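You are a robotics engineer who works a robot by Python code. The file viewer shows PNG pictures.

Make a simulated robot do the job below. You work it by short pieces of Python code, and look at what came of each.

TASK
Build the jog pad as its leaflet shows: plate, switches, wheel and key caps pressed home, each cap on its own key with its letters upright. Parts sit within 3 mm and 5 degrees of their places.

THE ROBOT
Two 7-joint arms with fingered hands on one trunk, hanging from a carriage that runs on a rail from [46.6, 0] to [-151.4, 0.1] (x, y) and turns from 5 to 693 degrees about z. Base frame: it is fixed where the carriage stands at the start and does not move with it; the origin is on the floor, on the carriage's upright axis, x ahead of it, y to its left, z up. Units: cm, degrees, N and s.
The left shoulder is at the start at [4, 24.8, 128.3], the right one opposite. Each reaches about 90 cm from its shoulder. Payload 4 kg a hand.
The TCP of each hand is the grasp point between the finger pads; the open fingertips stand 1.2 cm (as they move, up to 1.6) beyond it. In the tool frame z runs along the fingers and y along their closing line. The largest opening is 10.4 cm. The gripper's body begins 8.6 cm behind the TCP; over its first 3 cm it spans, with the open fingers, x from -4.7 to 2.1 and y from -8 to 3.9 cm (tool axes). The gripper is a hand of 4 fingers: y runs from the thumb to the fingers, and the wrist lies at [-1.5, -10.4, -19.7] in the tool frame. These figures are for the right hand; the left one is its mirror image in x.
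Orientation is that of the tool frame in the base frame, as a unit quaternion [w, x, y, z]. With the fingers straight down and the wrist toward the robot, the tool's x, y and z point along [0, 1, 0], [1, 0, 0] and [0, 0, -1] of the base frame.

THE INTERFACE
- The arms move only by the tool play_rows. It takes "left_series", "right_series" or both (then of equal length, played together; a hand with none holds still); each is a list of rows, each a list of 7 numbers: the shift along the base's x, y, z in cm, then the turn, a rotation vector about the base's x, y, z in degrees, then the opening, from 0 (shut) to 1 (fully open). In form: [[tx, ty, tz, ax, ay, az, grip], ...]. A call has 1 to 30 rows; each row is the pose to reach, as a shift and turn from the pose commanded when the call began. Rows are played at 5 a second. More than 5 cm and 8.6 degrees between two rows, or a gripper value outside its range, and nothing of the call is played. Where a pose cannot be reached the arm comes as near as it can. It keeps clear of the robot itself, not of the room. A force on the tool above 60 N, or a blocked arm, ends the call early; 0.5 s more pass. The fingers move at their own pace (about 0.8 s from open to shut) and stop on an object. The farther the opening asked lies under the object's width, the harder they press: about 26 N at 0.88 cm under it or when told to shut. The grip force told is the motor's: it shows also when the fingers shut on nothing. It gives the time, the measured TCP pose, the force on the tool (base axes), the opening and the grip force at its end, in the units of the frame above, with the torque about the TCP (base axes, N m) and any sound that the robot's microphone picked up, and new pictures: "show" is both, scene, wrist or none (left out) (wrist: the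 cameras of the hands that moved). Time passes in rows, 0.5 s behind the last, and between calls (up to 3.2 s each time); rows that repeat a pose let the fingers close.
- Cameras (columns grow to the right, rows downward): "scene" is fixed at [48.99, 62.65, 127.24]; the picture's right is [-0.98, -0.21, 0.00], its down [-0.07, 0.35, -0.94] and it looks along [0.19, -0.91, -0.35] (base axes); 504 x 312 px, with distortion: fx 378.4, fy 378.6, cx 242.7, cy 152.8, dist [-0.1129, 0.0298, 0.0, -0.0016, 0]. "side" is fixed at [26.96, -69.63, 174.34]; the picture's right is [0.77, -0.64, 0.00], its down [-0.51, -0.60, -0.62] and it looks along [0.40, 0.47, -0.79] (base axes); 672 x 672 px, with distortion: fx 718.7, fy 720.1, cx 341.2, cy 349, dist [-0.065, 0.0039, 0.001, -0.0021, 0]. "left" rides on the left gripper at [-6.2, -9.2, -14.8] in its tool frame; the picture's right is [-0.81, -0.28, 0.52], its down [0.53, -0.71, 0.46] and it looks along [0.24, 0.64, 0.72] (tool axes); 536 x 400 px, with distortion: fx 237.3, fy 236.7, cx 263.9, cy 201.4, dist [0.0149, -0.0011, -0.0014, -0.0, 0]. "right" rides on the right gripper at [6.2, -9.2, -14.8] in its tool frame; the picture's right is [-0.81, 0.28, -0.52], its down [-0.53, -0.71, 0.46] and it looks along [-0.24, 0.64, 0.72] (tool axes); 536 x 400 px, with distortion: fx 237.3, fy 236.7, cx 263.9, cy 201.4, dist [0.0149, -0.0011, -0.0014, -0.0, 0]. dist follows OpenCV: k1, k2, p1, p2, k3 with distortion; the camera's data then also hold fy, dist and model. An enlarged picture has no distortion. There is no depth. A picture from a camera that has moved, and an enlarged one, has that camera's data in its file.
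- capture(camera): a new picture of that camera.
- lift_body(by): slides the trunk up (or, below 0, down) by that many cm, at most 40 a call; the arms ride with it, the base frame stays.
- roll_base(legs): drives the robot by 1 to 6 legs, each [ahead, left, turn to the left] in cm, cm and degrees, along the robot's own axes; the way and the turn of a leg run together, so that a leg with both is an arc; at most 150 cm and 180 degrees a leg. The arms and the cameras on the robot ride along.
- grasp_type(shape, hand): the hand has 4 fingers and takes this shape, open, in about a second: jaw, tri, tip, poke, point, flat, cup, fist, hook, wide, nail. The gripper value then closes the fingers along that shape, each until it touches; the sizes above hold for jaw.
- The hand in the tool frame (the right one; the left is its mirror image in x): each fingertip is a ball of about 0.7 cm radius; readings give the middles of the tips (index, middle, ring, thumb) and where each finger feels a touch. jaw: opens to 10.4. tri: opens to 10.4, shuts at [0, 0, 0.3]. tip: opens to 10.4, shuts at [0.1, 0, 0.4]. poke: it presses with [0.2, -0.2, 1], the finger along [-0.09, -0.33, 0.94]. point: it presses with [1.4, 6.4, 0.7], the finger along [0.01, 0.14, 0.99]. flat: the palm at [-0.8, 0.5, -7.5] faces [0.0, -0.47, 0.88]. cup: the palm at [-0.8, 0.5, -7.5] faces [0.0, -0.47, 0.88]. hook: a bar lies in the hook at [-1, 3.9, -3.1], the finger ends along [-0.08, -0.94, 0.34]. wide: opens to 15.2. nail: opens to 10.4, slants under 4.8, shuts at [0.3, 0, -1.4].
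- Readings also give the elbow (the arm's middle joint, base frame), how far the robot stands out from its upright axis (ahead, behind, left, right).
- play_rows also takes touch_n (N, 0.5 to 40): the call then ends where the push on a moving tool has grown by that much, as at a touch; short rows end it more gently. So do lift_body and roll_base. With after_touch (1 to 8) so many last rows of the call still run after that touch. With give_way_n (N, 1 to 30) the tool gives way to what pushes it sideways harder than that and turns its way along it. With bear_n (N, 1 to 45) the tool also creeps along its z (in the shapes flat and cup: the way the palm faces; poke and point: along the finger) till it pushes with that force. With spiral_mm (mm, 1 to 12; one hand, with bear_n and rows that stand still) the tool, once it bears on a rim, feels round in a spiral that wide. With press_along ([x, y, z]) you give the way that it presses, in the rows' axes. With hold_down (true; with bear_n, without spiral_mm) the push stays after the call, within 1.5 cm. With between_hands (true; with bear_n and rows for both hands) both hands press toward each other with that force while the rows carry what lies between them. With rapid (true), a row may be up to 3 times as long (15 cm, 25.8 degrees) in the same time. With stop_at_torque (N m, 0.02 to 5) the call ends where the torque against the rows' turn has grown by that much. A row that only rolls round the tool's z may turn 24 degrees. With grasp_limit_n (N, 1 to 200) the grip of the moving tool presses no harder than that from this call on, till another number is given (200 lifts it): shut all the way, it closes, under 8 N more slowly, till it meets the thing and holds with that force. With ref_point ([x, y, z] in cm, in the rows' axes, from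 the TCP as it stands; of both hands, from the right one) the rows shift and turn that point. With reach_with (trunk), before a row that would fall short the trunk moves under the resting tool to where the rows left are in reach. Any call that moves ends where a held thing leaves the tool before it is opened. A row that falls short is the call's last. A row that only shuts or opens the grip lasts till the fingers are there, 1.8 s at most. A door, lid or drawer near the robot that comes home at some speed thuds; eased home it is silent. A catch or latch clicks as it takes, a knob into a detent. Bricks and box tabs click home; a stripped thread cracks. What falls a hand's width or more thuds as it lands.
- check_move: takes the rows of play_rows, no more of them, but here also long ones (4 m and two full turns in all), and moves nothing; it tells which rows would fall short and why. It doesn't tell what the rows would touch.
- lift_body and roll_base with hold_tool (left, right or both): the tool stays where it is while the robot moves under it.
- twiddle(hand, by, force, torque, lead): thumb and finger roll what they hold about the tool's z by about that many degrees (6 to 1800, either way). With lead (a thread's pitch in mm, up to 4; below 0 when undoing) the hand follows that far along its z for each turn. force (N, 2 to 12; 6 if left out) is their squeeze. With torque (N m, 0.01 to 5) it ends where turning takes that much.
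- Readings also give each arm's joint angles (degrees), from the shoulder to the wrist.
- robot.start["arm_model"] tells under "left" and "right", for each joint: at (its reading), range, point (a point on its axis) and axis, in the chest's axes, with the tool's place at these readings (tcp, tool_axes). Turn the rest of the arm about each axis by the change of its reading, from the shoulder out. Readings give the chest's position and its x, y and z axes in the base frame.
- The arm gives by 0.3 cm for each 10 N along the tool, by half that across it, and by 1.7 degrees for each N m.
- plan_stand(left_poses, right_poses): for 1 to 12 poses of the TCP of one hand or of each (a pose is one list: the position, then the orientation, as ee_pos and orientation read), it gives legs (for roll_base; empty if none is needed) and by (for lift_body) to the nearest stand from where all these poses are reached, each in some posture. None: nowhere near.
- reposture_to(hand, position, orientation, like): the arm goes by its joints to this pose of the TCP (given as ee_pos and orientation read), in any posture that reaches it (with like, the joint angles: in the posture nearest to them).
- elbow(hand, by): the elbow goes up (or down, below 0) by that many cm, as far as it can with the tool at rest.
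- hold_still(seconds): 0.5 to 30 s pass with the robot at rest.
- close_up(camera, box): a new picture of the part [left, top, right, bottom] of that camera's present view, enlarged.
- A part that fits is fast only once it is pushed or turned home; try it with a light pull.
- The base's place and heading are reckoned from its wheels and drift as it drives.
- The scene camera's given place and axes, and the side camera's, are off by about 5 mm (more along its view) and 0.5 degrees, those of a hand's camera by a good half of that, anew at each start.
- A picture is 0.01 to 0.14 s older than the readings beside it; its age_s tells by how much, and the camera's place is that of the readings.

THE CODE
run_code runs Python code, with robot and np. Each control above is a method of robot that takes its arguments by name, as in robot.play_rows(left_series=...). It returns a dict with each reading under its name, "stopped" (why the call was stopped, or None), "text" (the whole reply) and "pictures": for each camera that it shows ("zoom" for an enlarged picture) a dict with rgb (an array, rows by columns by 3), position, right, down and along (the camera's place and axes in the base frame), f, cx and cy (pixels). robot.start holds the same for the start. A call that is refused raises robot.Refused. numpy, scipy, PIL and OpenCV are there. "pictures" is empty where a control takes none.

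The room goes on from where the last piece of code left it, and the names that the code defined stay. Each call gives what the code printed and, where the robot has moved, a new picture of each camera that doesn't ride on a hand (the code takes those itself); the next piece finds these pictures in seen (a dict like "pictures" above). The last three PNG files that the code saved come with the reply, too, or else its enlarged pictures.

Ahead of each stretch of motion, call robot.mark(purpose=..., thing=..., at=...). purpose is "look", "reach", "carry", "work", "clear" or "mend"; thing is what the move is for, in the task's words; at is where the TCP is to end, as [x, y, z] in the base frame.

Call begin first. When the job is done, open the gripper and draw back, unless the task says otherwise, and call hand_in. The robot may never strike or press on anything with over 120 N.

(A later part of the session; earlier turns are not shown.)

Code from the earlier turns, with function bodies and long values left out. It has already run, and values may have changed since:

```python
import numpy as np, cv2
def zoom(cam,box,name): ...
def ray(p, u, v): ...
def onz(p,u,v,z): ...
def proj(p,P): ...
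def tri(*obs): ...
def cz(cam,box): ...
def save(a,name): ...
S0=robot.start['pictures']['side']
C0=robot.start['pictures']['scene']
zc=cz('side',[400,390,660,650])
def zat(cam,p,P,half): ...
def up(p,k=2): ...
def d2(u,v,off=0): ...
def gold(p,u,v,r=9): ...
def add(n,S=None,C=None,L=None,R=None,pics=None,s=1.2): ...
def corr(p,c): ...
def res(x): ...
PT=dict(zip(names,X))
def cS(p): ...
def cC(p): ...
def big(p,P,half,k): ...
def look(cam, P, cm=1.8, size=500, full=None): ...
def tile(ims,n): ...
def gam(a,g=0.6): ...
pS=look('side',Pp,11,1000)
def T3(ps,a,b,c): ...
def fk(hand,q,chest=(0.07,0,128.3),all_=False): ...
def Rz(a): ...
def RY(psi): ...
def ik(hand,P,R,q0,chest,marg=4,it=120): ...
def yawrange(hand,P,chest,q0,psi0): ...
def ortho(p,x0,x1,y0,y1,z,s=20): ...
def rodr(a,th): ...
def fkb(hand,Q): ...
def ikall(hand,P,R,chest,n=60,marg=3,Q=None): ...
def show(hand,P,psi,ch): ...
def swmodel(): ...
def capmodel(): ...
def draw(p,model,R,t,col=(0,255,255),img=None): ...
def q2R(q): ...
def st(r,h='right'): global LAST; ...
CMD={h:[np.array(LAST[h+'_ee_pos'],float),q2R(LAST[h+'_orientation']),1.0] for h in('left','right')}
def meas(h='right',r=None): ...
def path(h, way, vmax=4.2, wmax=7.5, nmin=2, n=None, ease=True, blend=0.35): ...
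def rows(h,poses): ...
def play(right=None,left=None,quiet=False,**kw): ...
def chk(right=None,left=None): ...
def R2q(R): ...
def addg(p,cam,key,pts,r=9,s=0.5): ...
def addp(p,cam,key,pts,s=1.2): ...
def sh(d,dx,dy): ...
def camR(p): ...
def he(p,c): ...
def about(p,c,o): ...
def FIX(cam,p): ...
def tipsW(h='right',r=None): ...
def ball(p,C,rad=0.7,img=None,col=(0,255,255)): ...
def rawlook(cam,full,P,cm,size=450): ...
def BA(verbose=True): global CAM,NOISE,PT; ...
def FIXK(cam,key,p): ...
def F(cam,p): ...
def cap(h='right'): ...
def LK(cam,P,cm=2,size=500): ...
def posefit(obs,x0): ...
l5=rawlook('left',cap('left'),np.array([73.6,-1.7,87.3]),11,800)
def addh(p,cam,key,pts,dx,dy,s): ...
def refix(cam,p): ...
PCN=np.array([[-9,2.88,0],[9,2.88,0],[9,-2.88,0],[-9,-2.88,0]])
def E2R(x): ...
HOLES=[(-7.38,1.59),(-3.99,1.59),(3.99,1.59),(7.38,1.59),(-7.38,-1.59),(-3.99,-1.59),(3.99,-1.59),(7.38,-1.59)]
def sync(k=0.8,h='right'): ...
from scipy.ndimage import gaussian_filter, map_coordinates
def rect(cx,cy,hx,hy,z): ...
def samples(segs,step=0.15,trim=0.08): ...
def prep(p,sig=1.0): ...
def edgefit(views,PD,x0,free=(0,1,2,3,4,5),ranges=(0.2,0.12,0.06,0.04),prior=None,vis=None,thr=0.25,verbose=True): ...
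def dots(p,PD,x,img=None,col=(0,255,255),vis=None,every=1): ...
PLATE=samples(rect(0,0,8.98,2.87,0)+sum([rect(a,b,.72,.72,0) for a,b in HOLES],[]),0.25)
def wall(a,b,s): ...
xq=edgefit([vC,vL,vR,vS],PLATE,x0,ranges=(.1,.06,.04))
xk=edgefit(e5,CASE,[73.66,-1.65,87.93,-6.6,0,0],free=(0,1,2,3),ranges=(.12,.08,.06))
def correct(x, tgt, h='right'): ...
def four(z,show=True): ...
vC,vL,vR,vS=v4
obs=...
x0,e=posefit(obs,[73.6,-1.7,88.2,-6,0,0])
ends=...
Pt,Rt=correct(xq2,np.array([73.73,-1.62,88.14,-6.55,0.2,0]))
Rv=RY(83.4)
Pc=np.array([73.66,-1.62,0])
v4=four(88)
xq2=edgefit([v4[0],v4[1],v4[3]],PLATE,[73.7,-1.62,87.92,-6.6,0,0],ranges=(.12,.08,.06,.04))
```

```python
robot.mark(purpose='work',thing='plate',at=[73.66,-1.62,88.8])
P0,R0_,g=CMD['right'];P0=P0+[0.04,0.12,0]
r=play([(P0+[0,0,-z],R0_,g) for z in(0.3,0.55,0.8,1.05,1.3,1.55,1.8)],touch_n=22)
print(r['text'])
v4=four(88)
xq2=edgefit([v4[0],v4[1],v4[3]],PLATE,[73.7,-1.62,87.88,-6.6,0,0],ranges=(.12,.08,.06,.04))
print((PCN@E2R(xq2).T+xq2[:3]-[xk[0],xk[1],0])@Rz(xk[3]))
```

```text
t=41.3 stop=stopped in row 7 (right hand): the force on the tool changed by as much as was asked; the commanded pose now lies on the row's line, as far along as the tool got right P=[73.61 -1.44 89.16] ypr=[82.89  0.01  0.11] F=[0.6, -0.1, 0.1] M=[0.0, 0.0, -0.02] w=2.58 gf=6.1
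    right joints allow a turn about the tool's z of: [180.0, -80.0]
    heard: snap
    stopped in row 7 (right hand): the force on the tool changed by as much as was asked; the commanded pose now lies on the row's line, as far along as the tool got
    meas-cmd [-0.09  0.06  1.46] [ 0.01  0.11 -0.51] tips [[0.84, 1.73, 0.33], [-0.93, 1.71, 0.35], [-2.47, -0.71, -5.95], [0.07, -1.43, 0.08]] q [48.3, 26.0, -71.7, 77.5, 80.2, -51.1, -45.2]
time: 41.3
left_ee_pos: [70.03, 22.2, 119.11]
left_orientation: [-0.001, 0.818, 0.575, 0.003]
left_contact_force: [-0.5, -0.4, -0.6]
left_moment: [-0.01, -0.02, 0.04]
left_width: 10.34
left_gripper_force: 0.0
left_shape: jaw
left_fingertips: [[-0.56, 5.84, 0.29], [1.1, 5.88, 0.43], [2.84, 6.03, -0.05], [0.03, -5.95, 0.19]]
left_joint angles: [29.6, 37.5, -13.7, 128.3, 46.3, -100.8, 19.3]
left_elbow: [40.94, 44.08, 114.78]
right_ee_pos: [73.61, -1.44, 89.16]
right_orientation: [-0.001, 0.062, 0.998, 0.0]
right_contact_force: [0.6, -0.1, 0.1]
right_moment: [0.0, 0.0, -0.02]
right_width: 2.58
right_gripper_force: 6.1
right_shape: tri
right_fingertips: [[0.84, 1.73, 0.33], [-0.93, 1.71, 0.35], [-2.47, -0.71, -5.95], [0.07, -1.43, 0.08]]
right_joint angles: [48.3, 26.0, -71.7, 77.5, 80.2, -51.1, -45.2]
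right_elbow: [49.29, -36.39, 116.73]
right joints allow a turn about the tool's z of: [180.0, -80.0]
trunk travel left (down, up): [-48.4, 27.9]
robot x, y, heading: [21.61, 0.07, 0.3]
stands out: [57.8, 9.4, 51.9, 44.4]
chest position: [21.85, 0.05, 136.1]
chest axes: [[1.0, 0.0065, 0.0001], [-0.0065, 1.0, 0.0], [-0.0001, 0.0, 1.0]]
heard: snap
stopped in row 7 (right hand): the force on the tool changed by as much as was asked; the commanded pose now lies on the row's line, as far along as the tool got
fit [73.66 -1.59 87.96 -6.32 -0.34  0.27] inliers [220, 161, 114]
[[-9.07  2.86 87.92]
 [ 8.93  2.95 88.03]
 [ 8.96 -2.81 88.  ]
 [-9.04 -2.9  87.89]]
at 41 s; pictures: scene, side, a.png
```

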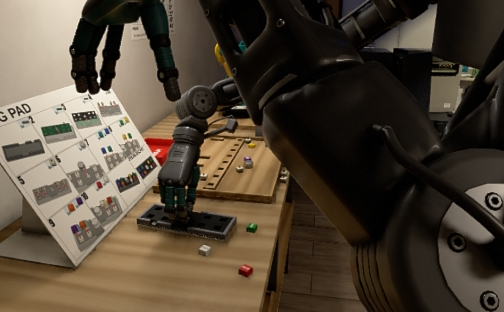

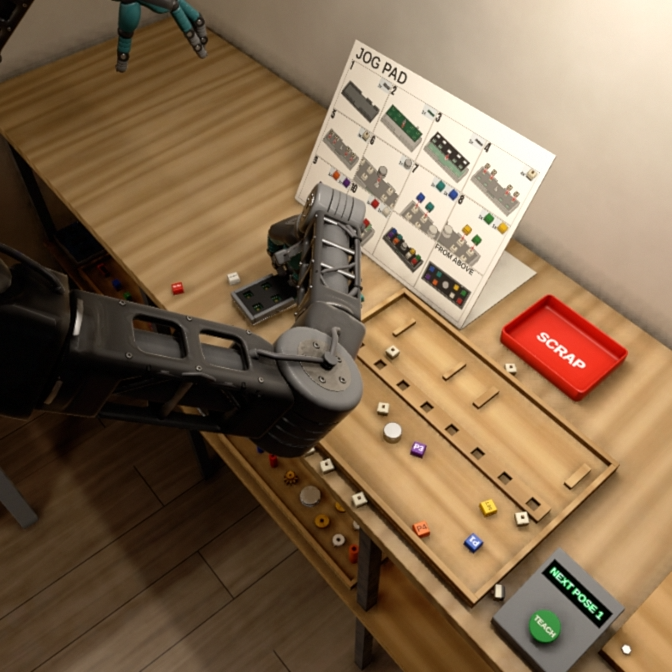

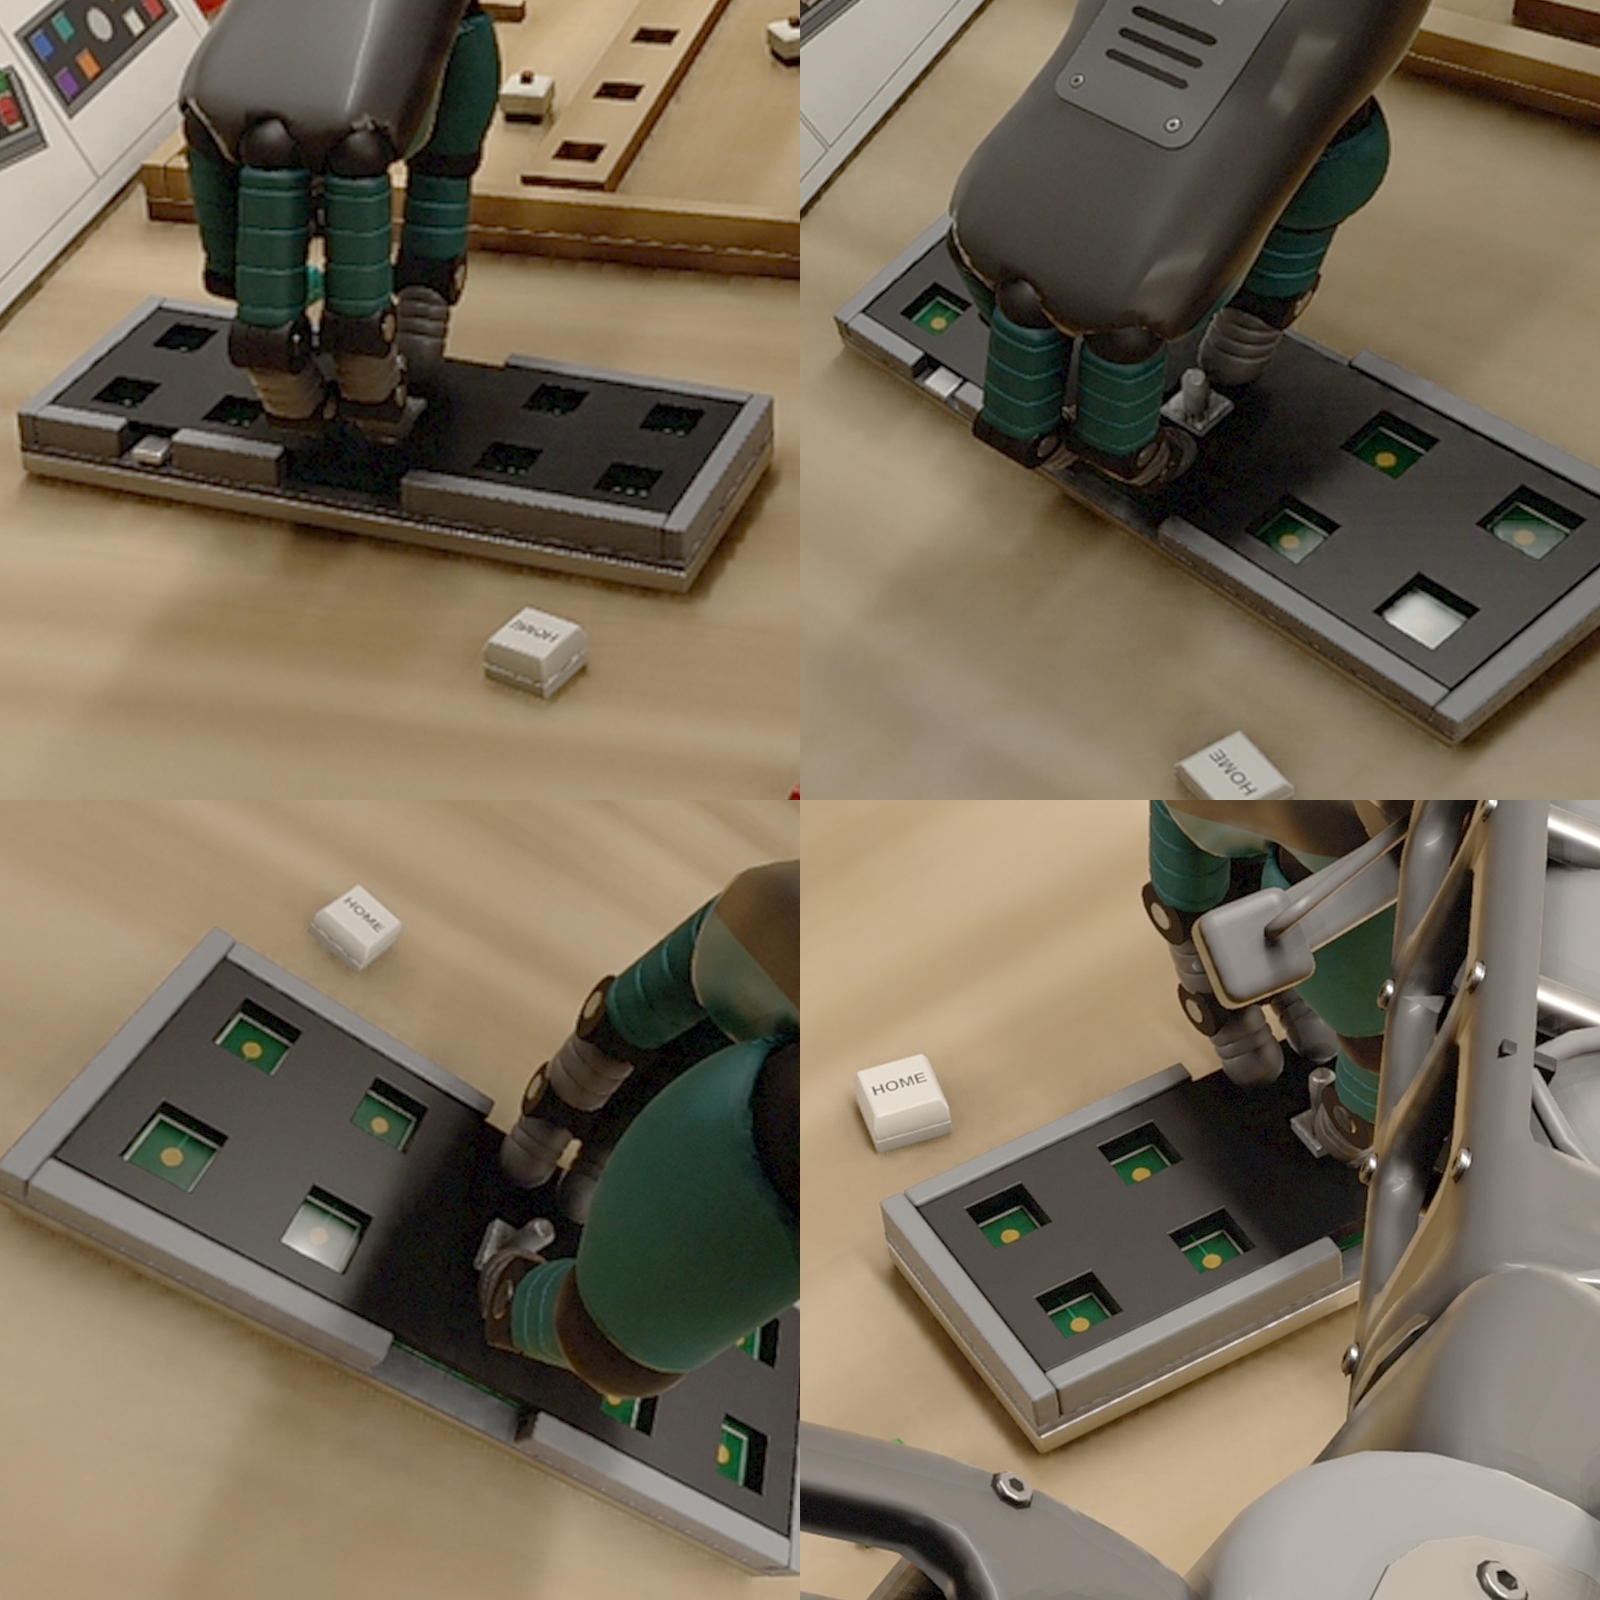

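```python
def boxsegs(hx,hy,z0,z1,bottom=True,top=True):
    s=[]
    if bottom:s+=rect(0,0,hx,hy,z0)
    if top:s+=rect(0,0,hx,hy,z1)
    return s+[(np.array([a*hx,b*hy,z0]),np.array([a*hx,b*hy,z1])) for a in(1,-1) for b in(1,-1)]
def hitbox(o,Q,lo,hi,eps=0.015):
    d=o-Q;d=d/np.linalg.norm(d,axis=1)[:,None];d[np.abs(d)<1e-9]=1e-9
    t0=(np.array(lo)+eps-Q)/d;t1=(np.array(hi)-eps-Q)/d
    a=np.minimum(t0,t1).max(1);b=np.maximum(t0,t1).min(1)
    return (b>np.maximum(a,0))
OCC=[]  # capsules (a,b,r) in the world
def hitcaps(o,W):
    m=np.zeros(len(W),bool)
    for a,b,rad in OCC:
        for t in np.linspace(0,1,max(2,int(np.linalg.norm(b-a)/0.25))):
            c=a+t*(b-a);d=o-W;L=np.linalg.norm(d,axis=1);d=d/L[:,None];s=np.clip(((c-W)*d).sum(1),0,L)
            m|=np.linalg.norm(W+s[:,None]*d-c,axis=1)<rad
    return m
def mkvis(boxes,hull=None):
    def vis(p,x,Q):
        R=E2R(x);o=(p['position']-x[:3])@R;m=np.ones(len(Q),bool)
        for lo,hi in boxes:m&=~hitbox(o,Q,lo,hi)
        if OCC:m&=~hitcaps(p['position'],Q@R.T+x[:3])
        return m
    return vis
SWE=samples(boxsegs(.68,.68,0.03,.45,top=False)+boxsegs(.775,.775,.45,1.13)+boxsegs(.19,.19,1.22,1.55),0.06,0.05)
swvis=mkvis([((-.68,-.68,0),(.68,.68,.47)),((-.775,-.775,.45),(.775,.775,1.13)),((-.7,-.7,1.1),(.7,.7,1.21)),((-.19,-.19,1.1),(.19,.19,1.55))])
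def score(views,ims,PD,x,vis):
    R=E2R(x);W=PD[0]@R.T+x[:3];tot=0
    for p,im in zip(views,ims):
        m=vis(p,x,PD[0]);uv=proj(p,W[m]);t=proj(p,W[m]+0.01*PD[1][m]@R.T)-uv;t/=np.linalg.norm(t,axis=1)[:,None];n=np.c_[-t[:,1],t[:,0]]
        s=p['f']/((x[:3]-p['position'])@p['along'])*0.05
        f=lambda q:np.stack([map_coordinates(im[...,c],[q[:,1],q[:,0]],order=1,mode='nearest') for c in range(3)],-1)
        tot+=np.sqrt(np.linalg.norm(f(uv+s*n)-f(uv-s*n),axis=1)).mean()
    return tot
def search(views,PD,x0,vis,yaws,dxy=(0,)):
    ims=[prep(p,0.03*p['f']/((np.array(x0[:3])-p['position'])@p['along'])) for p in views];best=None
    for a in yaws:
        for dx in dxy:
            for dy in dxy:
                x=np.array(x0,float)+[dx,dy,0,a,0,0];s=score(views,ims,PD,x,vis)
                if best is None or s>best[0]:best=(s,x)
    return best[1]
ZT=85.96;ZF=86.87
OCC=[];SWP={};ims=[]
zh=FIX('side',zc);PT['swH']=onz(refix('side',pS),361,873,ZF+1.56)
for n,z in dict(swA=ZF,swB=ZF,swC=ZT,swD=ZT,swE=ZT,swF=ZT,swH=ZF).items():
    c=np.array([*PT[n][:2],z]);v=[LK('side',c+[0,0,.8],2,400)]
    x=search(v,SWE,[*c,0,0,0],swvis,range(-45,45,4))
    x=edgefit(v,SWE,x,free=(0,1,3),ranges=(.1,.06,.04),vis=swvis);SWP[n]=x;ims.append(dots(v[0],SWE,x,vis=swvis))
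save(tile(ims,4),'a')
```

```text
fit [ 76.38 -22.94  86.87   0.7    0.     0.  ] inliers [284]
fit [ 68.38 -29.61  86.87  38.83   0.     0.  ] inliers [281]
fit [ 56.3  -27.29  85.96 -16.58   0.     0.  ] inliers [139]
fit [ 56.6  -31.09  85.96 -19.32   0.     0.  ] inliers [256]
fit [ 56.68 -37.78  85.96 -17.23   0.     0.  ] inliers [271]
fit [ 88.25 -36.45  85.96 -40.2    0.     0.  ] inliers [201]
fit [ 70.54 -53.89  86.87 -34.08   0.     0.  ] inliers [265]
at 41 s; pictures: a.png
```

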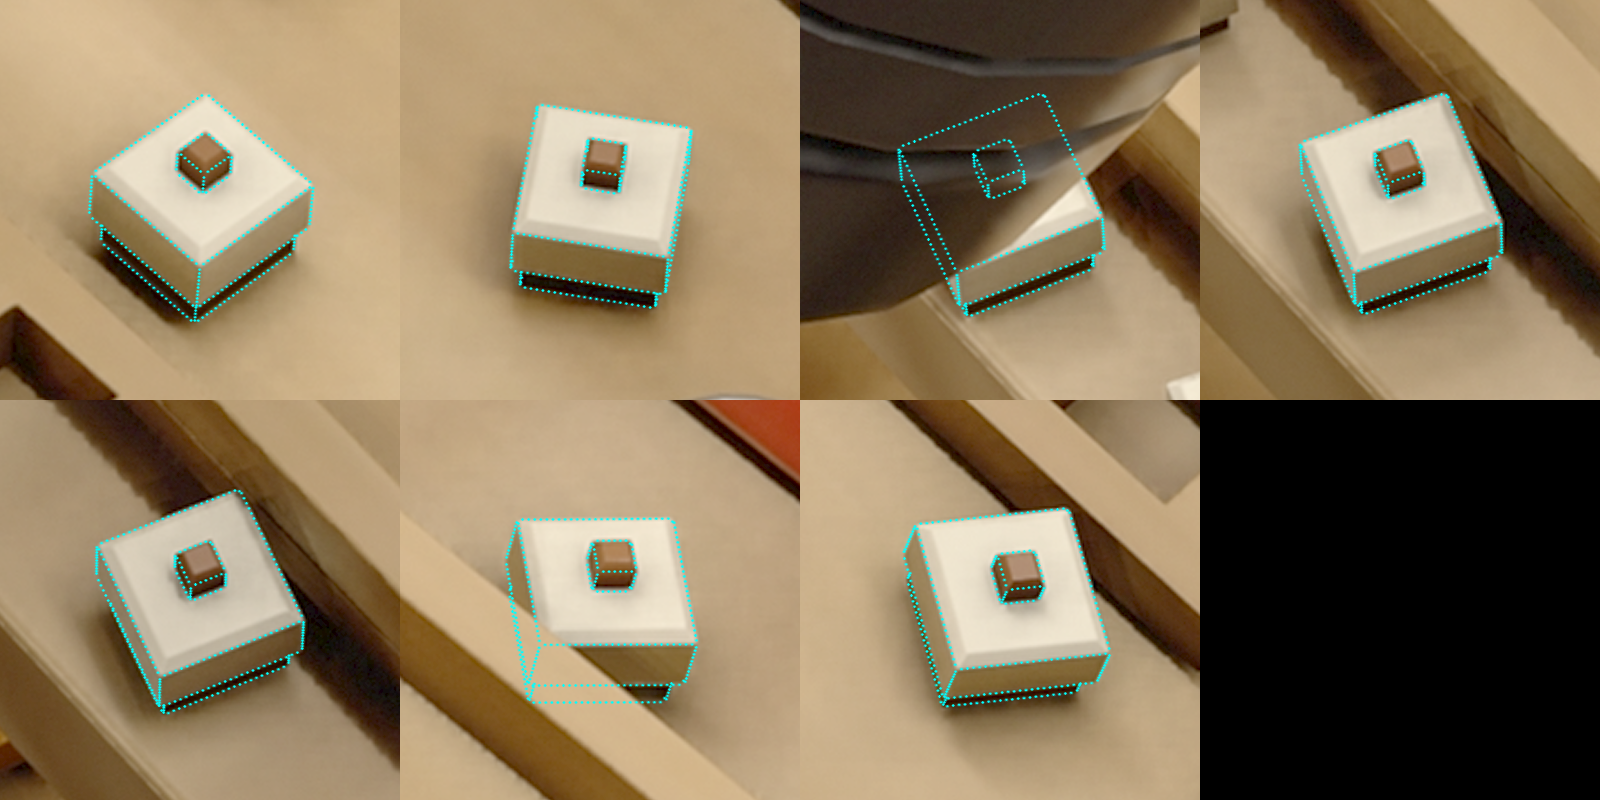

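```python
robot.mark(purpose='reach',thing='switch',at=[76.4,-22.9,88.2])
P0,R0_,g=CMD['right']
r=play(path('right',[(P0+[0,0,2.5],None,0.32),([75,-10,94],RY(87),0.4),([76.38,-22.94,93],RY(90.7),0.6)]));sync(0.5)
r=robot.grasp_type(shape='tip',hand='right');st(r);print(r['right_fingertips']);CMD['right'][2]=1.0
r=play(path('right',[([76.38,-22.94,90.2],None,0.26)],nmin=5));sync(0.35)
T=tipsW();print(T)
save(gam(tile([LK('scene',[76.4,-22.9,91],6,700),LK('left',[76.4,-22.9,91],6,700),LK('right',[76.4,-22.9,89],5,700),LK('side',[76.4,-22.9,91],7,700)],2),.55),'a')
```

```text
t=43.5 stop=None right P=[ 76.6  -22.97  93.09] ypr=[90.92 -0.34 -0.12] F=[0.1, -0.2, -1.2] M=[0.03, 0.01, 0.03] w=6.19 gf=0.1
    right joints allow a turn about the tool's z of: [220.0, -110.0]
    meas-cmd [ 0.22 -0.03  0.09] [ 0.34 -0.11  0.22] tips [[0.84, 3.81, 0.42], [-0.92, 3.85, 0.4], [-2.44, -0.69, -5.59], [-0.09, -3.88, 0.33]] q [47.9, 44.2, -60.9, 73.5, 100.0, -67.3, -77.5]
t=44.4 stop=None right P=[ 76.61 -22.93  93.1 ] ypr=[91.03 -0.23 -0.12] F=[0.1, -0.4, 0.3] M=[-0.03, 0.02, 0.02] w=9.39 gf=0.1
[[0.12, 5.44, 0.38], [-0.89, -0.38, -4.23], [-2.44, -0.69, -5.59], [-0.02, -5.92, 0.1]]
t=46.0 stop=None right P=[ 76.32 -23.03  90.18] ypr=[91.03 -0.23 -0.12] F=[-0.2, 0.1, 0.0] M=[0.01, -0.01, -0.03] w=3.3 gf=0.1
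    right joints allow a turn about the tool's z of: [190.0, -100.0]
    meas-cmd [-0.06 -0.09 -0.02] [ 0.06 -0.06  0.22] tips [[-0.01, 2.06, 0.38], [-0.85, -0.43, -4.75], [-2.44, -0.69, -5.59], [-0.04, -2.64, 0.26]] q [46.0, 42.3, -61.0, 70.2, 99.4, -65.7, -80.4]
[[ 76.29 -20.97  89.81]
 [ 77.17 -23.46  94.93]
 [ 78.76 -23.7   95.77]
 [ 76.41 -25.67  89.91]]
at 46 s; pictures: scene, side, a.png
```

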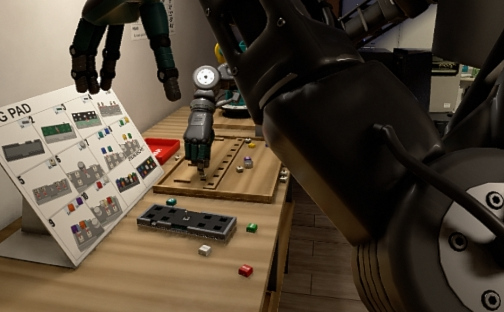

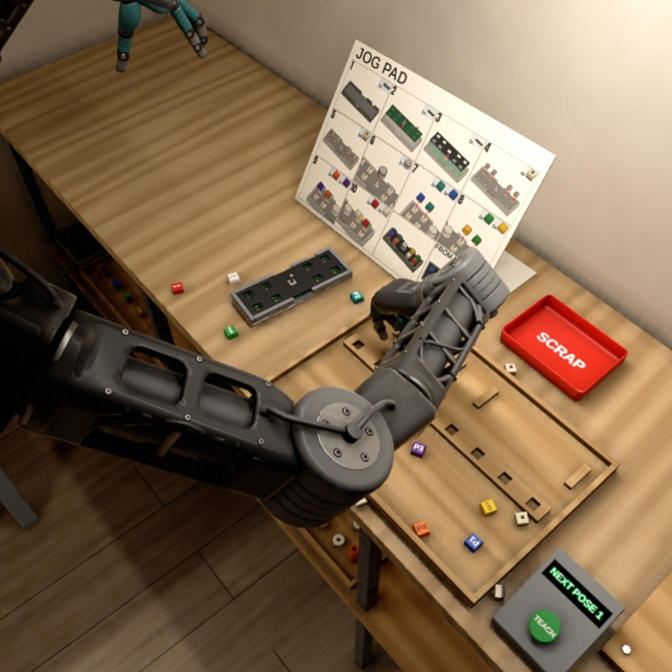

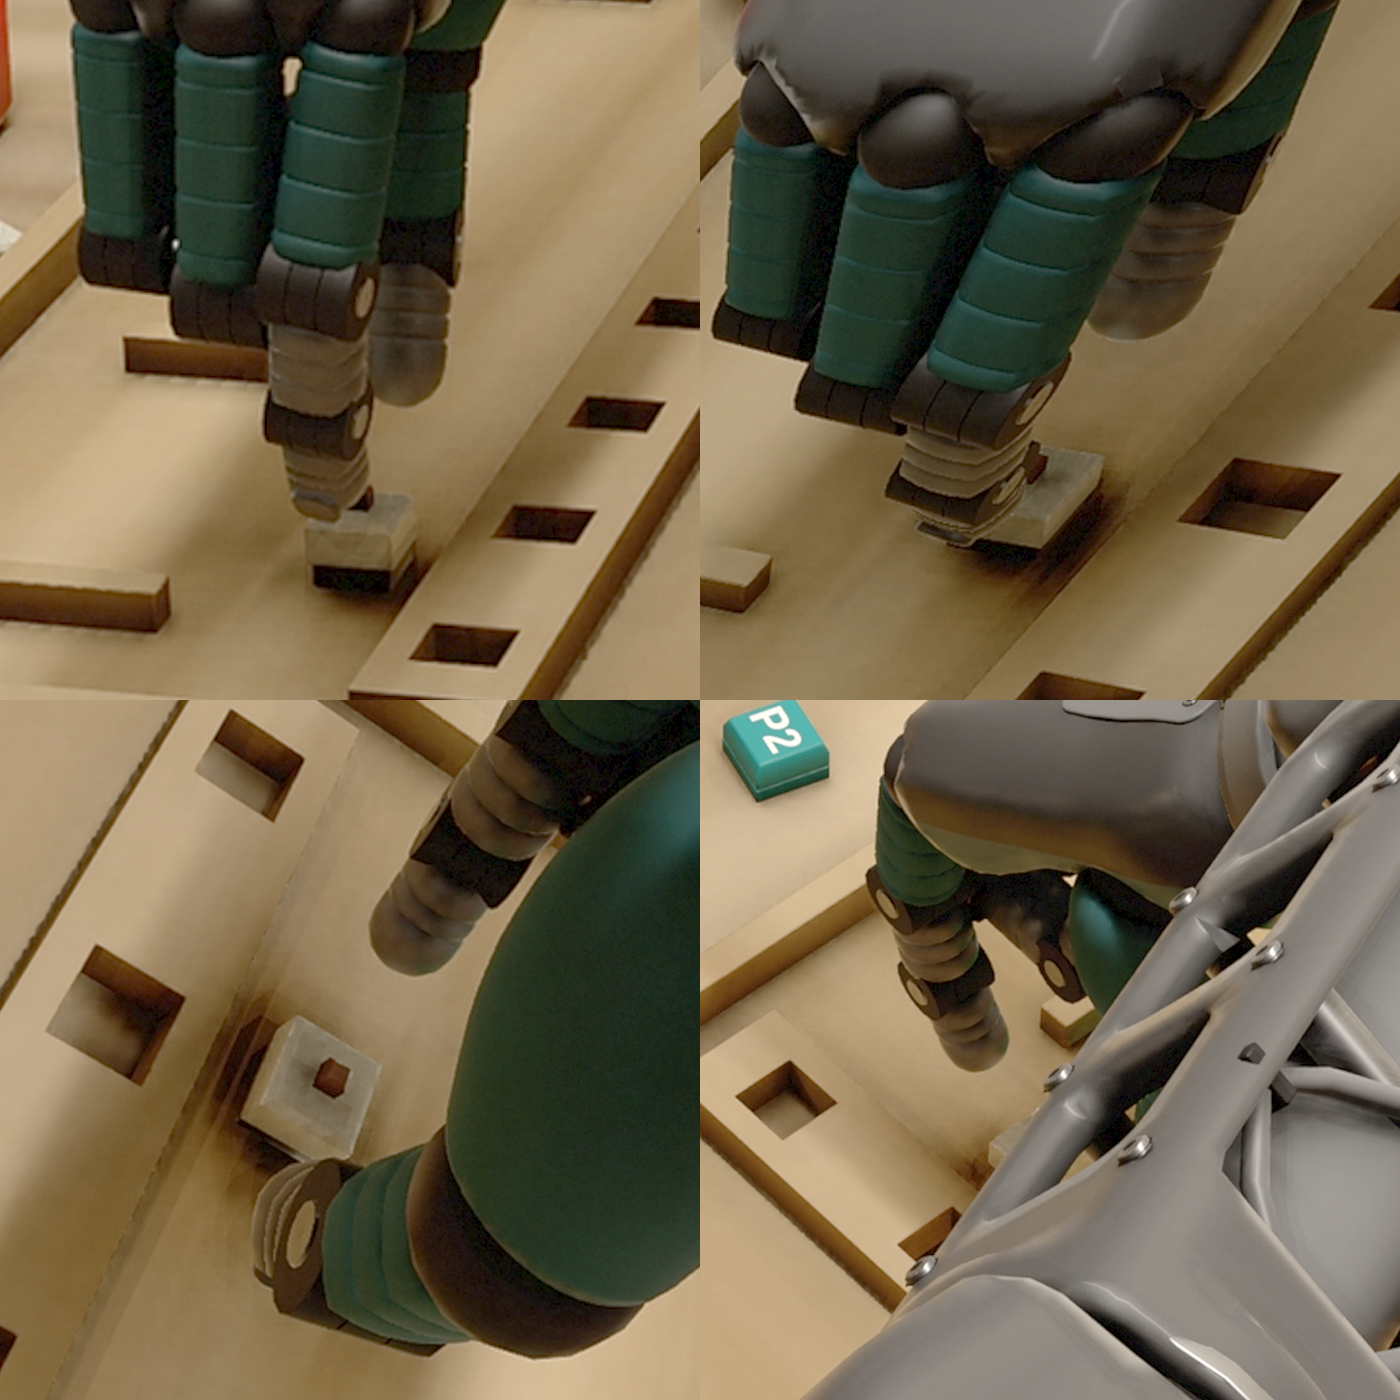

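```python
R_=CMD['right'][1];Pg=np.array([76.38,-22.92,88.17])
r=play(path('right',[(Pg,None,0.23)],vmax=1.0)+[(Pg,R_,0.0)],grasp_limit_n=8)
T=tipsW();print(T-SWP['swA'][:3])
save(gam(tile([LK('scene',[76.4,-22.9,88],3,700),LK('left',[76.4,-22.9,88],3,700),LK('right',[76.4,-22.9,88],3,700),LK('side',[76.4,-22.9,88],4,700)],2),.55),'a')
```

```text
t=48.4 stop=None right P=[ 76.28 -22.99  88.16] ypr=[91.03 -0.23 -0.12] F=[-0.5, 0.2, -0.3] M=[0.01, 0.01, -0.02] w=1.47 gf=7.8
    right_touch: [[0.04, 1.0, 0.34], -, -, [0.12, -0.67, 0.21]]
    right joints allow a turn about the tool's z of: [200.0, -100.0]
    meas-cmd [-0.1  -0.07 -0.01] [ 0.04 -0.04  0.14] tips [[0.07, 1.07, 0.34], [-0.8, -0.34, -5.31], [-2.5, -0.71, -6.09], [0.1, -1.13, 0.15]] q [46.0, 40.8, -62.8, 66.7, 100.5, -64.2, -83.0]
[[-0.19  1.02  0.95]
 [ 0.69 -0.4   6.6 ]
 [ 2.4  -0.74  7.38]
 [-0.18 -1.18  1.14]]
at 48 s; pictures: scene, side, a.png
```

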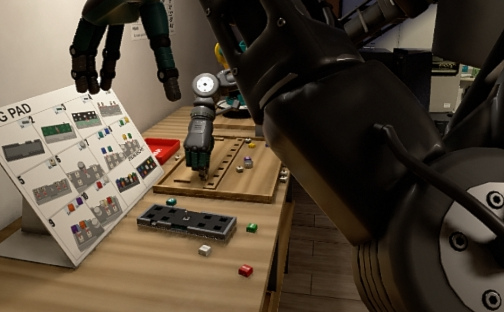

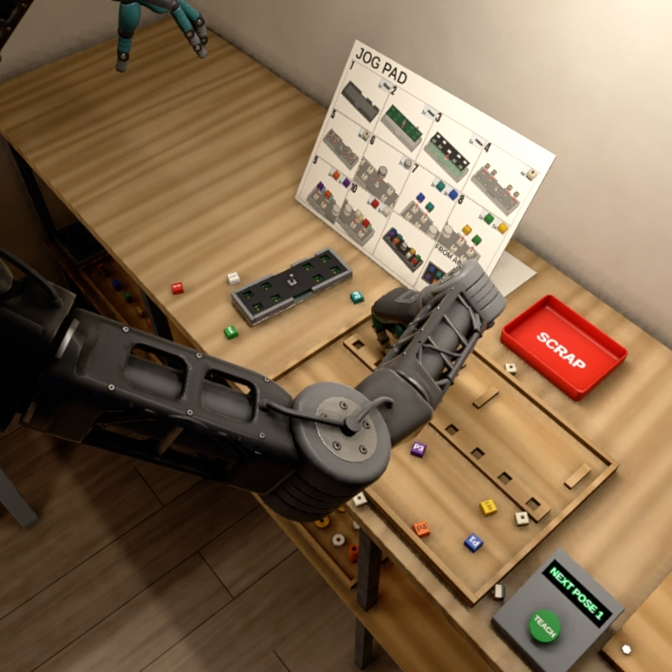

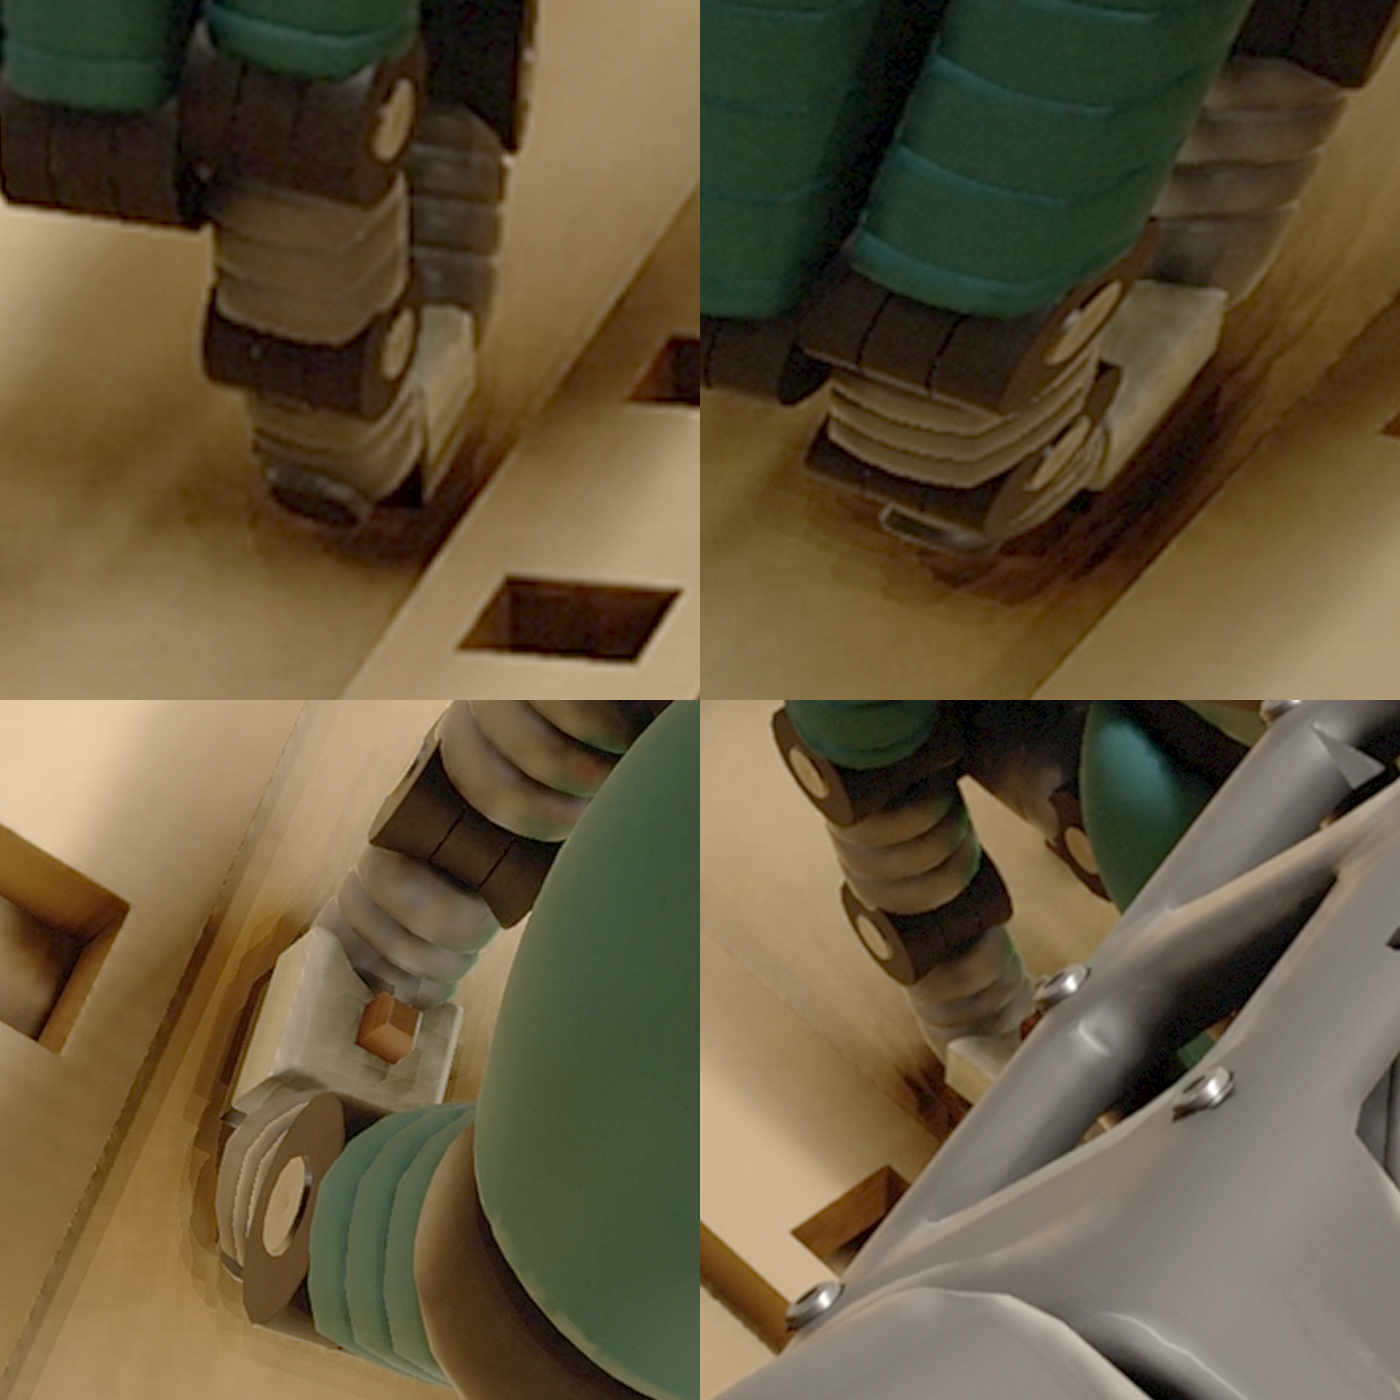

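```python
LREF=FIXK('left','left5',l5)
def LK(cam,P,cm=2,size=500):
    full={'side':S0,'scene':C0}.get(cam) or cap(cam)
    return FIX(cam,rawlook(cam,full,np.array(P,float),cm,size))
vv=[LK('scene',[73.6,-1.7,88],11,1000),LK('side',[73.6,-1.7,88],11,1000),LK('left',[73.6,-1.7,88],11,1000)]
XP=edgefit(vv[:2],PLATE,[73.66,-1.61,87.95,-6.4,0,0],free=(0,1,2,3),ranges=(.08,.06,.04))
edgefit(vv[:2],PLATE,XP,ranges=(.06,.04));edgefit(vv[2:],PLATE,XP,free=(0,1,3),ranges=(.15,.08,.06,.04))
def hole(i): return XP[:3]+Rz(XP[3])@np.array([*HOLES[i],0])
def fingers_occ():
    P,R=meas();t=np.array(LAST['right_fingertips']);w=lambda v:R@np.array(v,float)+P
    a=t[0];b=t[3]
    return [(w(a),w(a+[0.1,0.85,-1.6]),0.72),(w(a+[0.1,0.85,-1.6]),w(a+[0.4,1.6,-4]),0.85),(w(b),w(b+[0,-0.8,-1.9]),0.78),(w(b+[0,-0.8,-1.9]),w(b+[0,-1.4,-4.8]),0.95),(w(b+[0,-1.4,-5.5]),w(b+[0,-1.2,-8]),1.6)]
OCC=fingers_occ()
v=[LK('right',[76.4,-22.9,87.7],2,600),LK('scene',[76.4,-22.9,87.7],2,600),LK('left',[76.4,-22.9,87.7],2,600)]
x=search(v[:1],SWE,SWP['swA'],swvis,range(-12,13,3),(-.2,-.1,0,.1,.2))
xs=edgefit(v[:1],SWE,x,free=(0,1,3),ranges=(.1,.06,.04),vis=swvis)
save(tile([dots(p,SWE,xs,vis=swvis) for p in v],3),'a')
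P,R=meas();print('in tool',(xs[:3]-P)@R)
```

```text
fit [73.66 -1.66 87.93 -6.66  0.    0.  ] inliers [258, 231]
fit [73.66 -1.65 87.93 -6.68 -0.09  0.22] inliers [277, 236]
fit [73.64 -1.61 87.93 -6.68  0.    0.  ] inliers [260]
fit [ 76.55 -23.05  86.87   4.31   0.     0.  ] inliers [57]
in tool [-0.27 -0.07  1.29]
at 48 s; pictures: a.png
```

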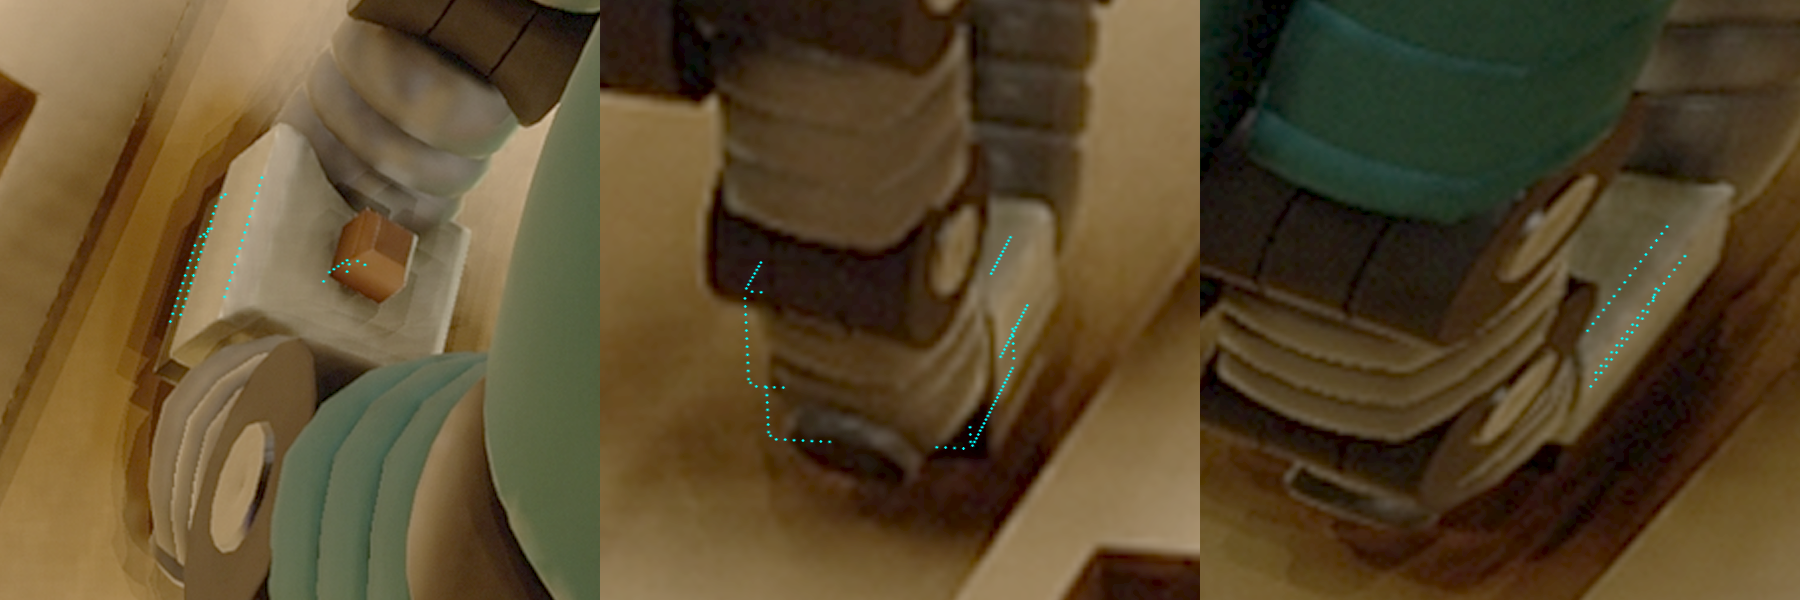

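```python
PSI=XP[3]+90
H=hole(0);print(H)
robot.mark(purpose='carry',thing='switch',at=[float(H[0]),float(H[1]),88.9])
P0=CMD['right'][0]
r=play(path('right',[(P0+[0,0,2.5],None,None),(H+[1.5,-3,4.5],RY(PSI),None),(H+[0,0,3.2],RY(PSI),None),(H+[0,0,1.3+0.5],RY(PSI),None)],vmax=3.5));sync(0.3)
def views(P,cm=2.4,size=600,cams=('right','scene','left','side')): return [LK(c,P,cm,size) for c in cams]
v=views(H+[0,0,1.0],2.4,700)
save(gam(tile(v,2),.5),'a')
```

```text
[66.51  0.78 87.93]
t=51.2 stop=None right P=[66.48  0.71 89.72] ypr=[83.46 -0.11  0.01] F=[0.3, -0.7, -0.8] M=[0.04, 0.0, -0.04] w=1.45 gf=7.6
    right_touch: [[0.13, 1.01, 0.29], -, -, [0.07, -0.58, 0.14]]
    right joints allow a turn about the tool's z of: [150.0, -150.0]
    meas-cmd [-0.03 -0.07 -0.01] [ 0.11 -0.01  0.12] tips [[0.07, 1.07, 0.34], [-0.69, -0.38, -5.92], [-2.45, -0.46, -6.45], [0.1, -1.13, 0.15]] q [44.6, 30.5, -74.3, 92.9, 69.8, -49.6, -31.5]
at 51 s; pictures: scene, side, a.png
```

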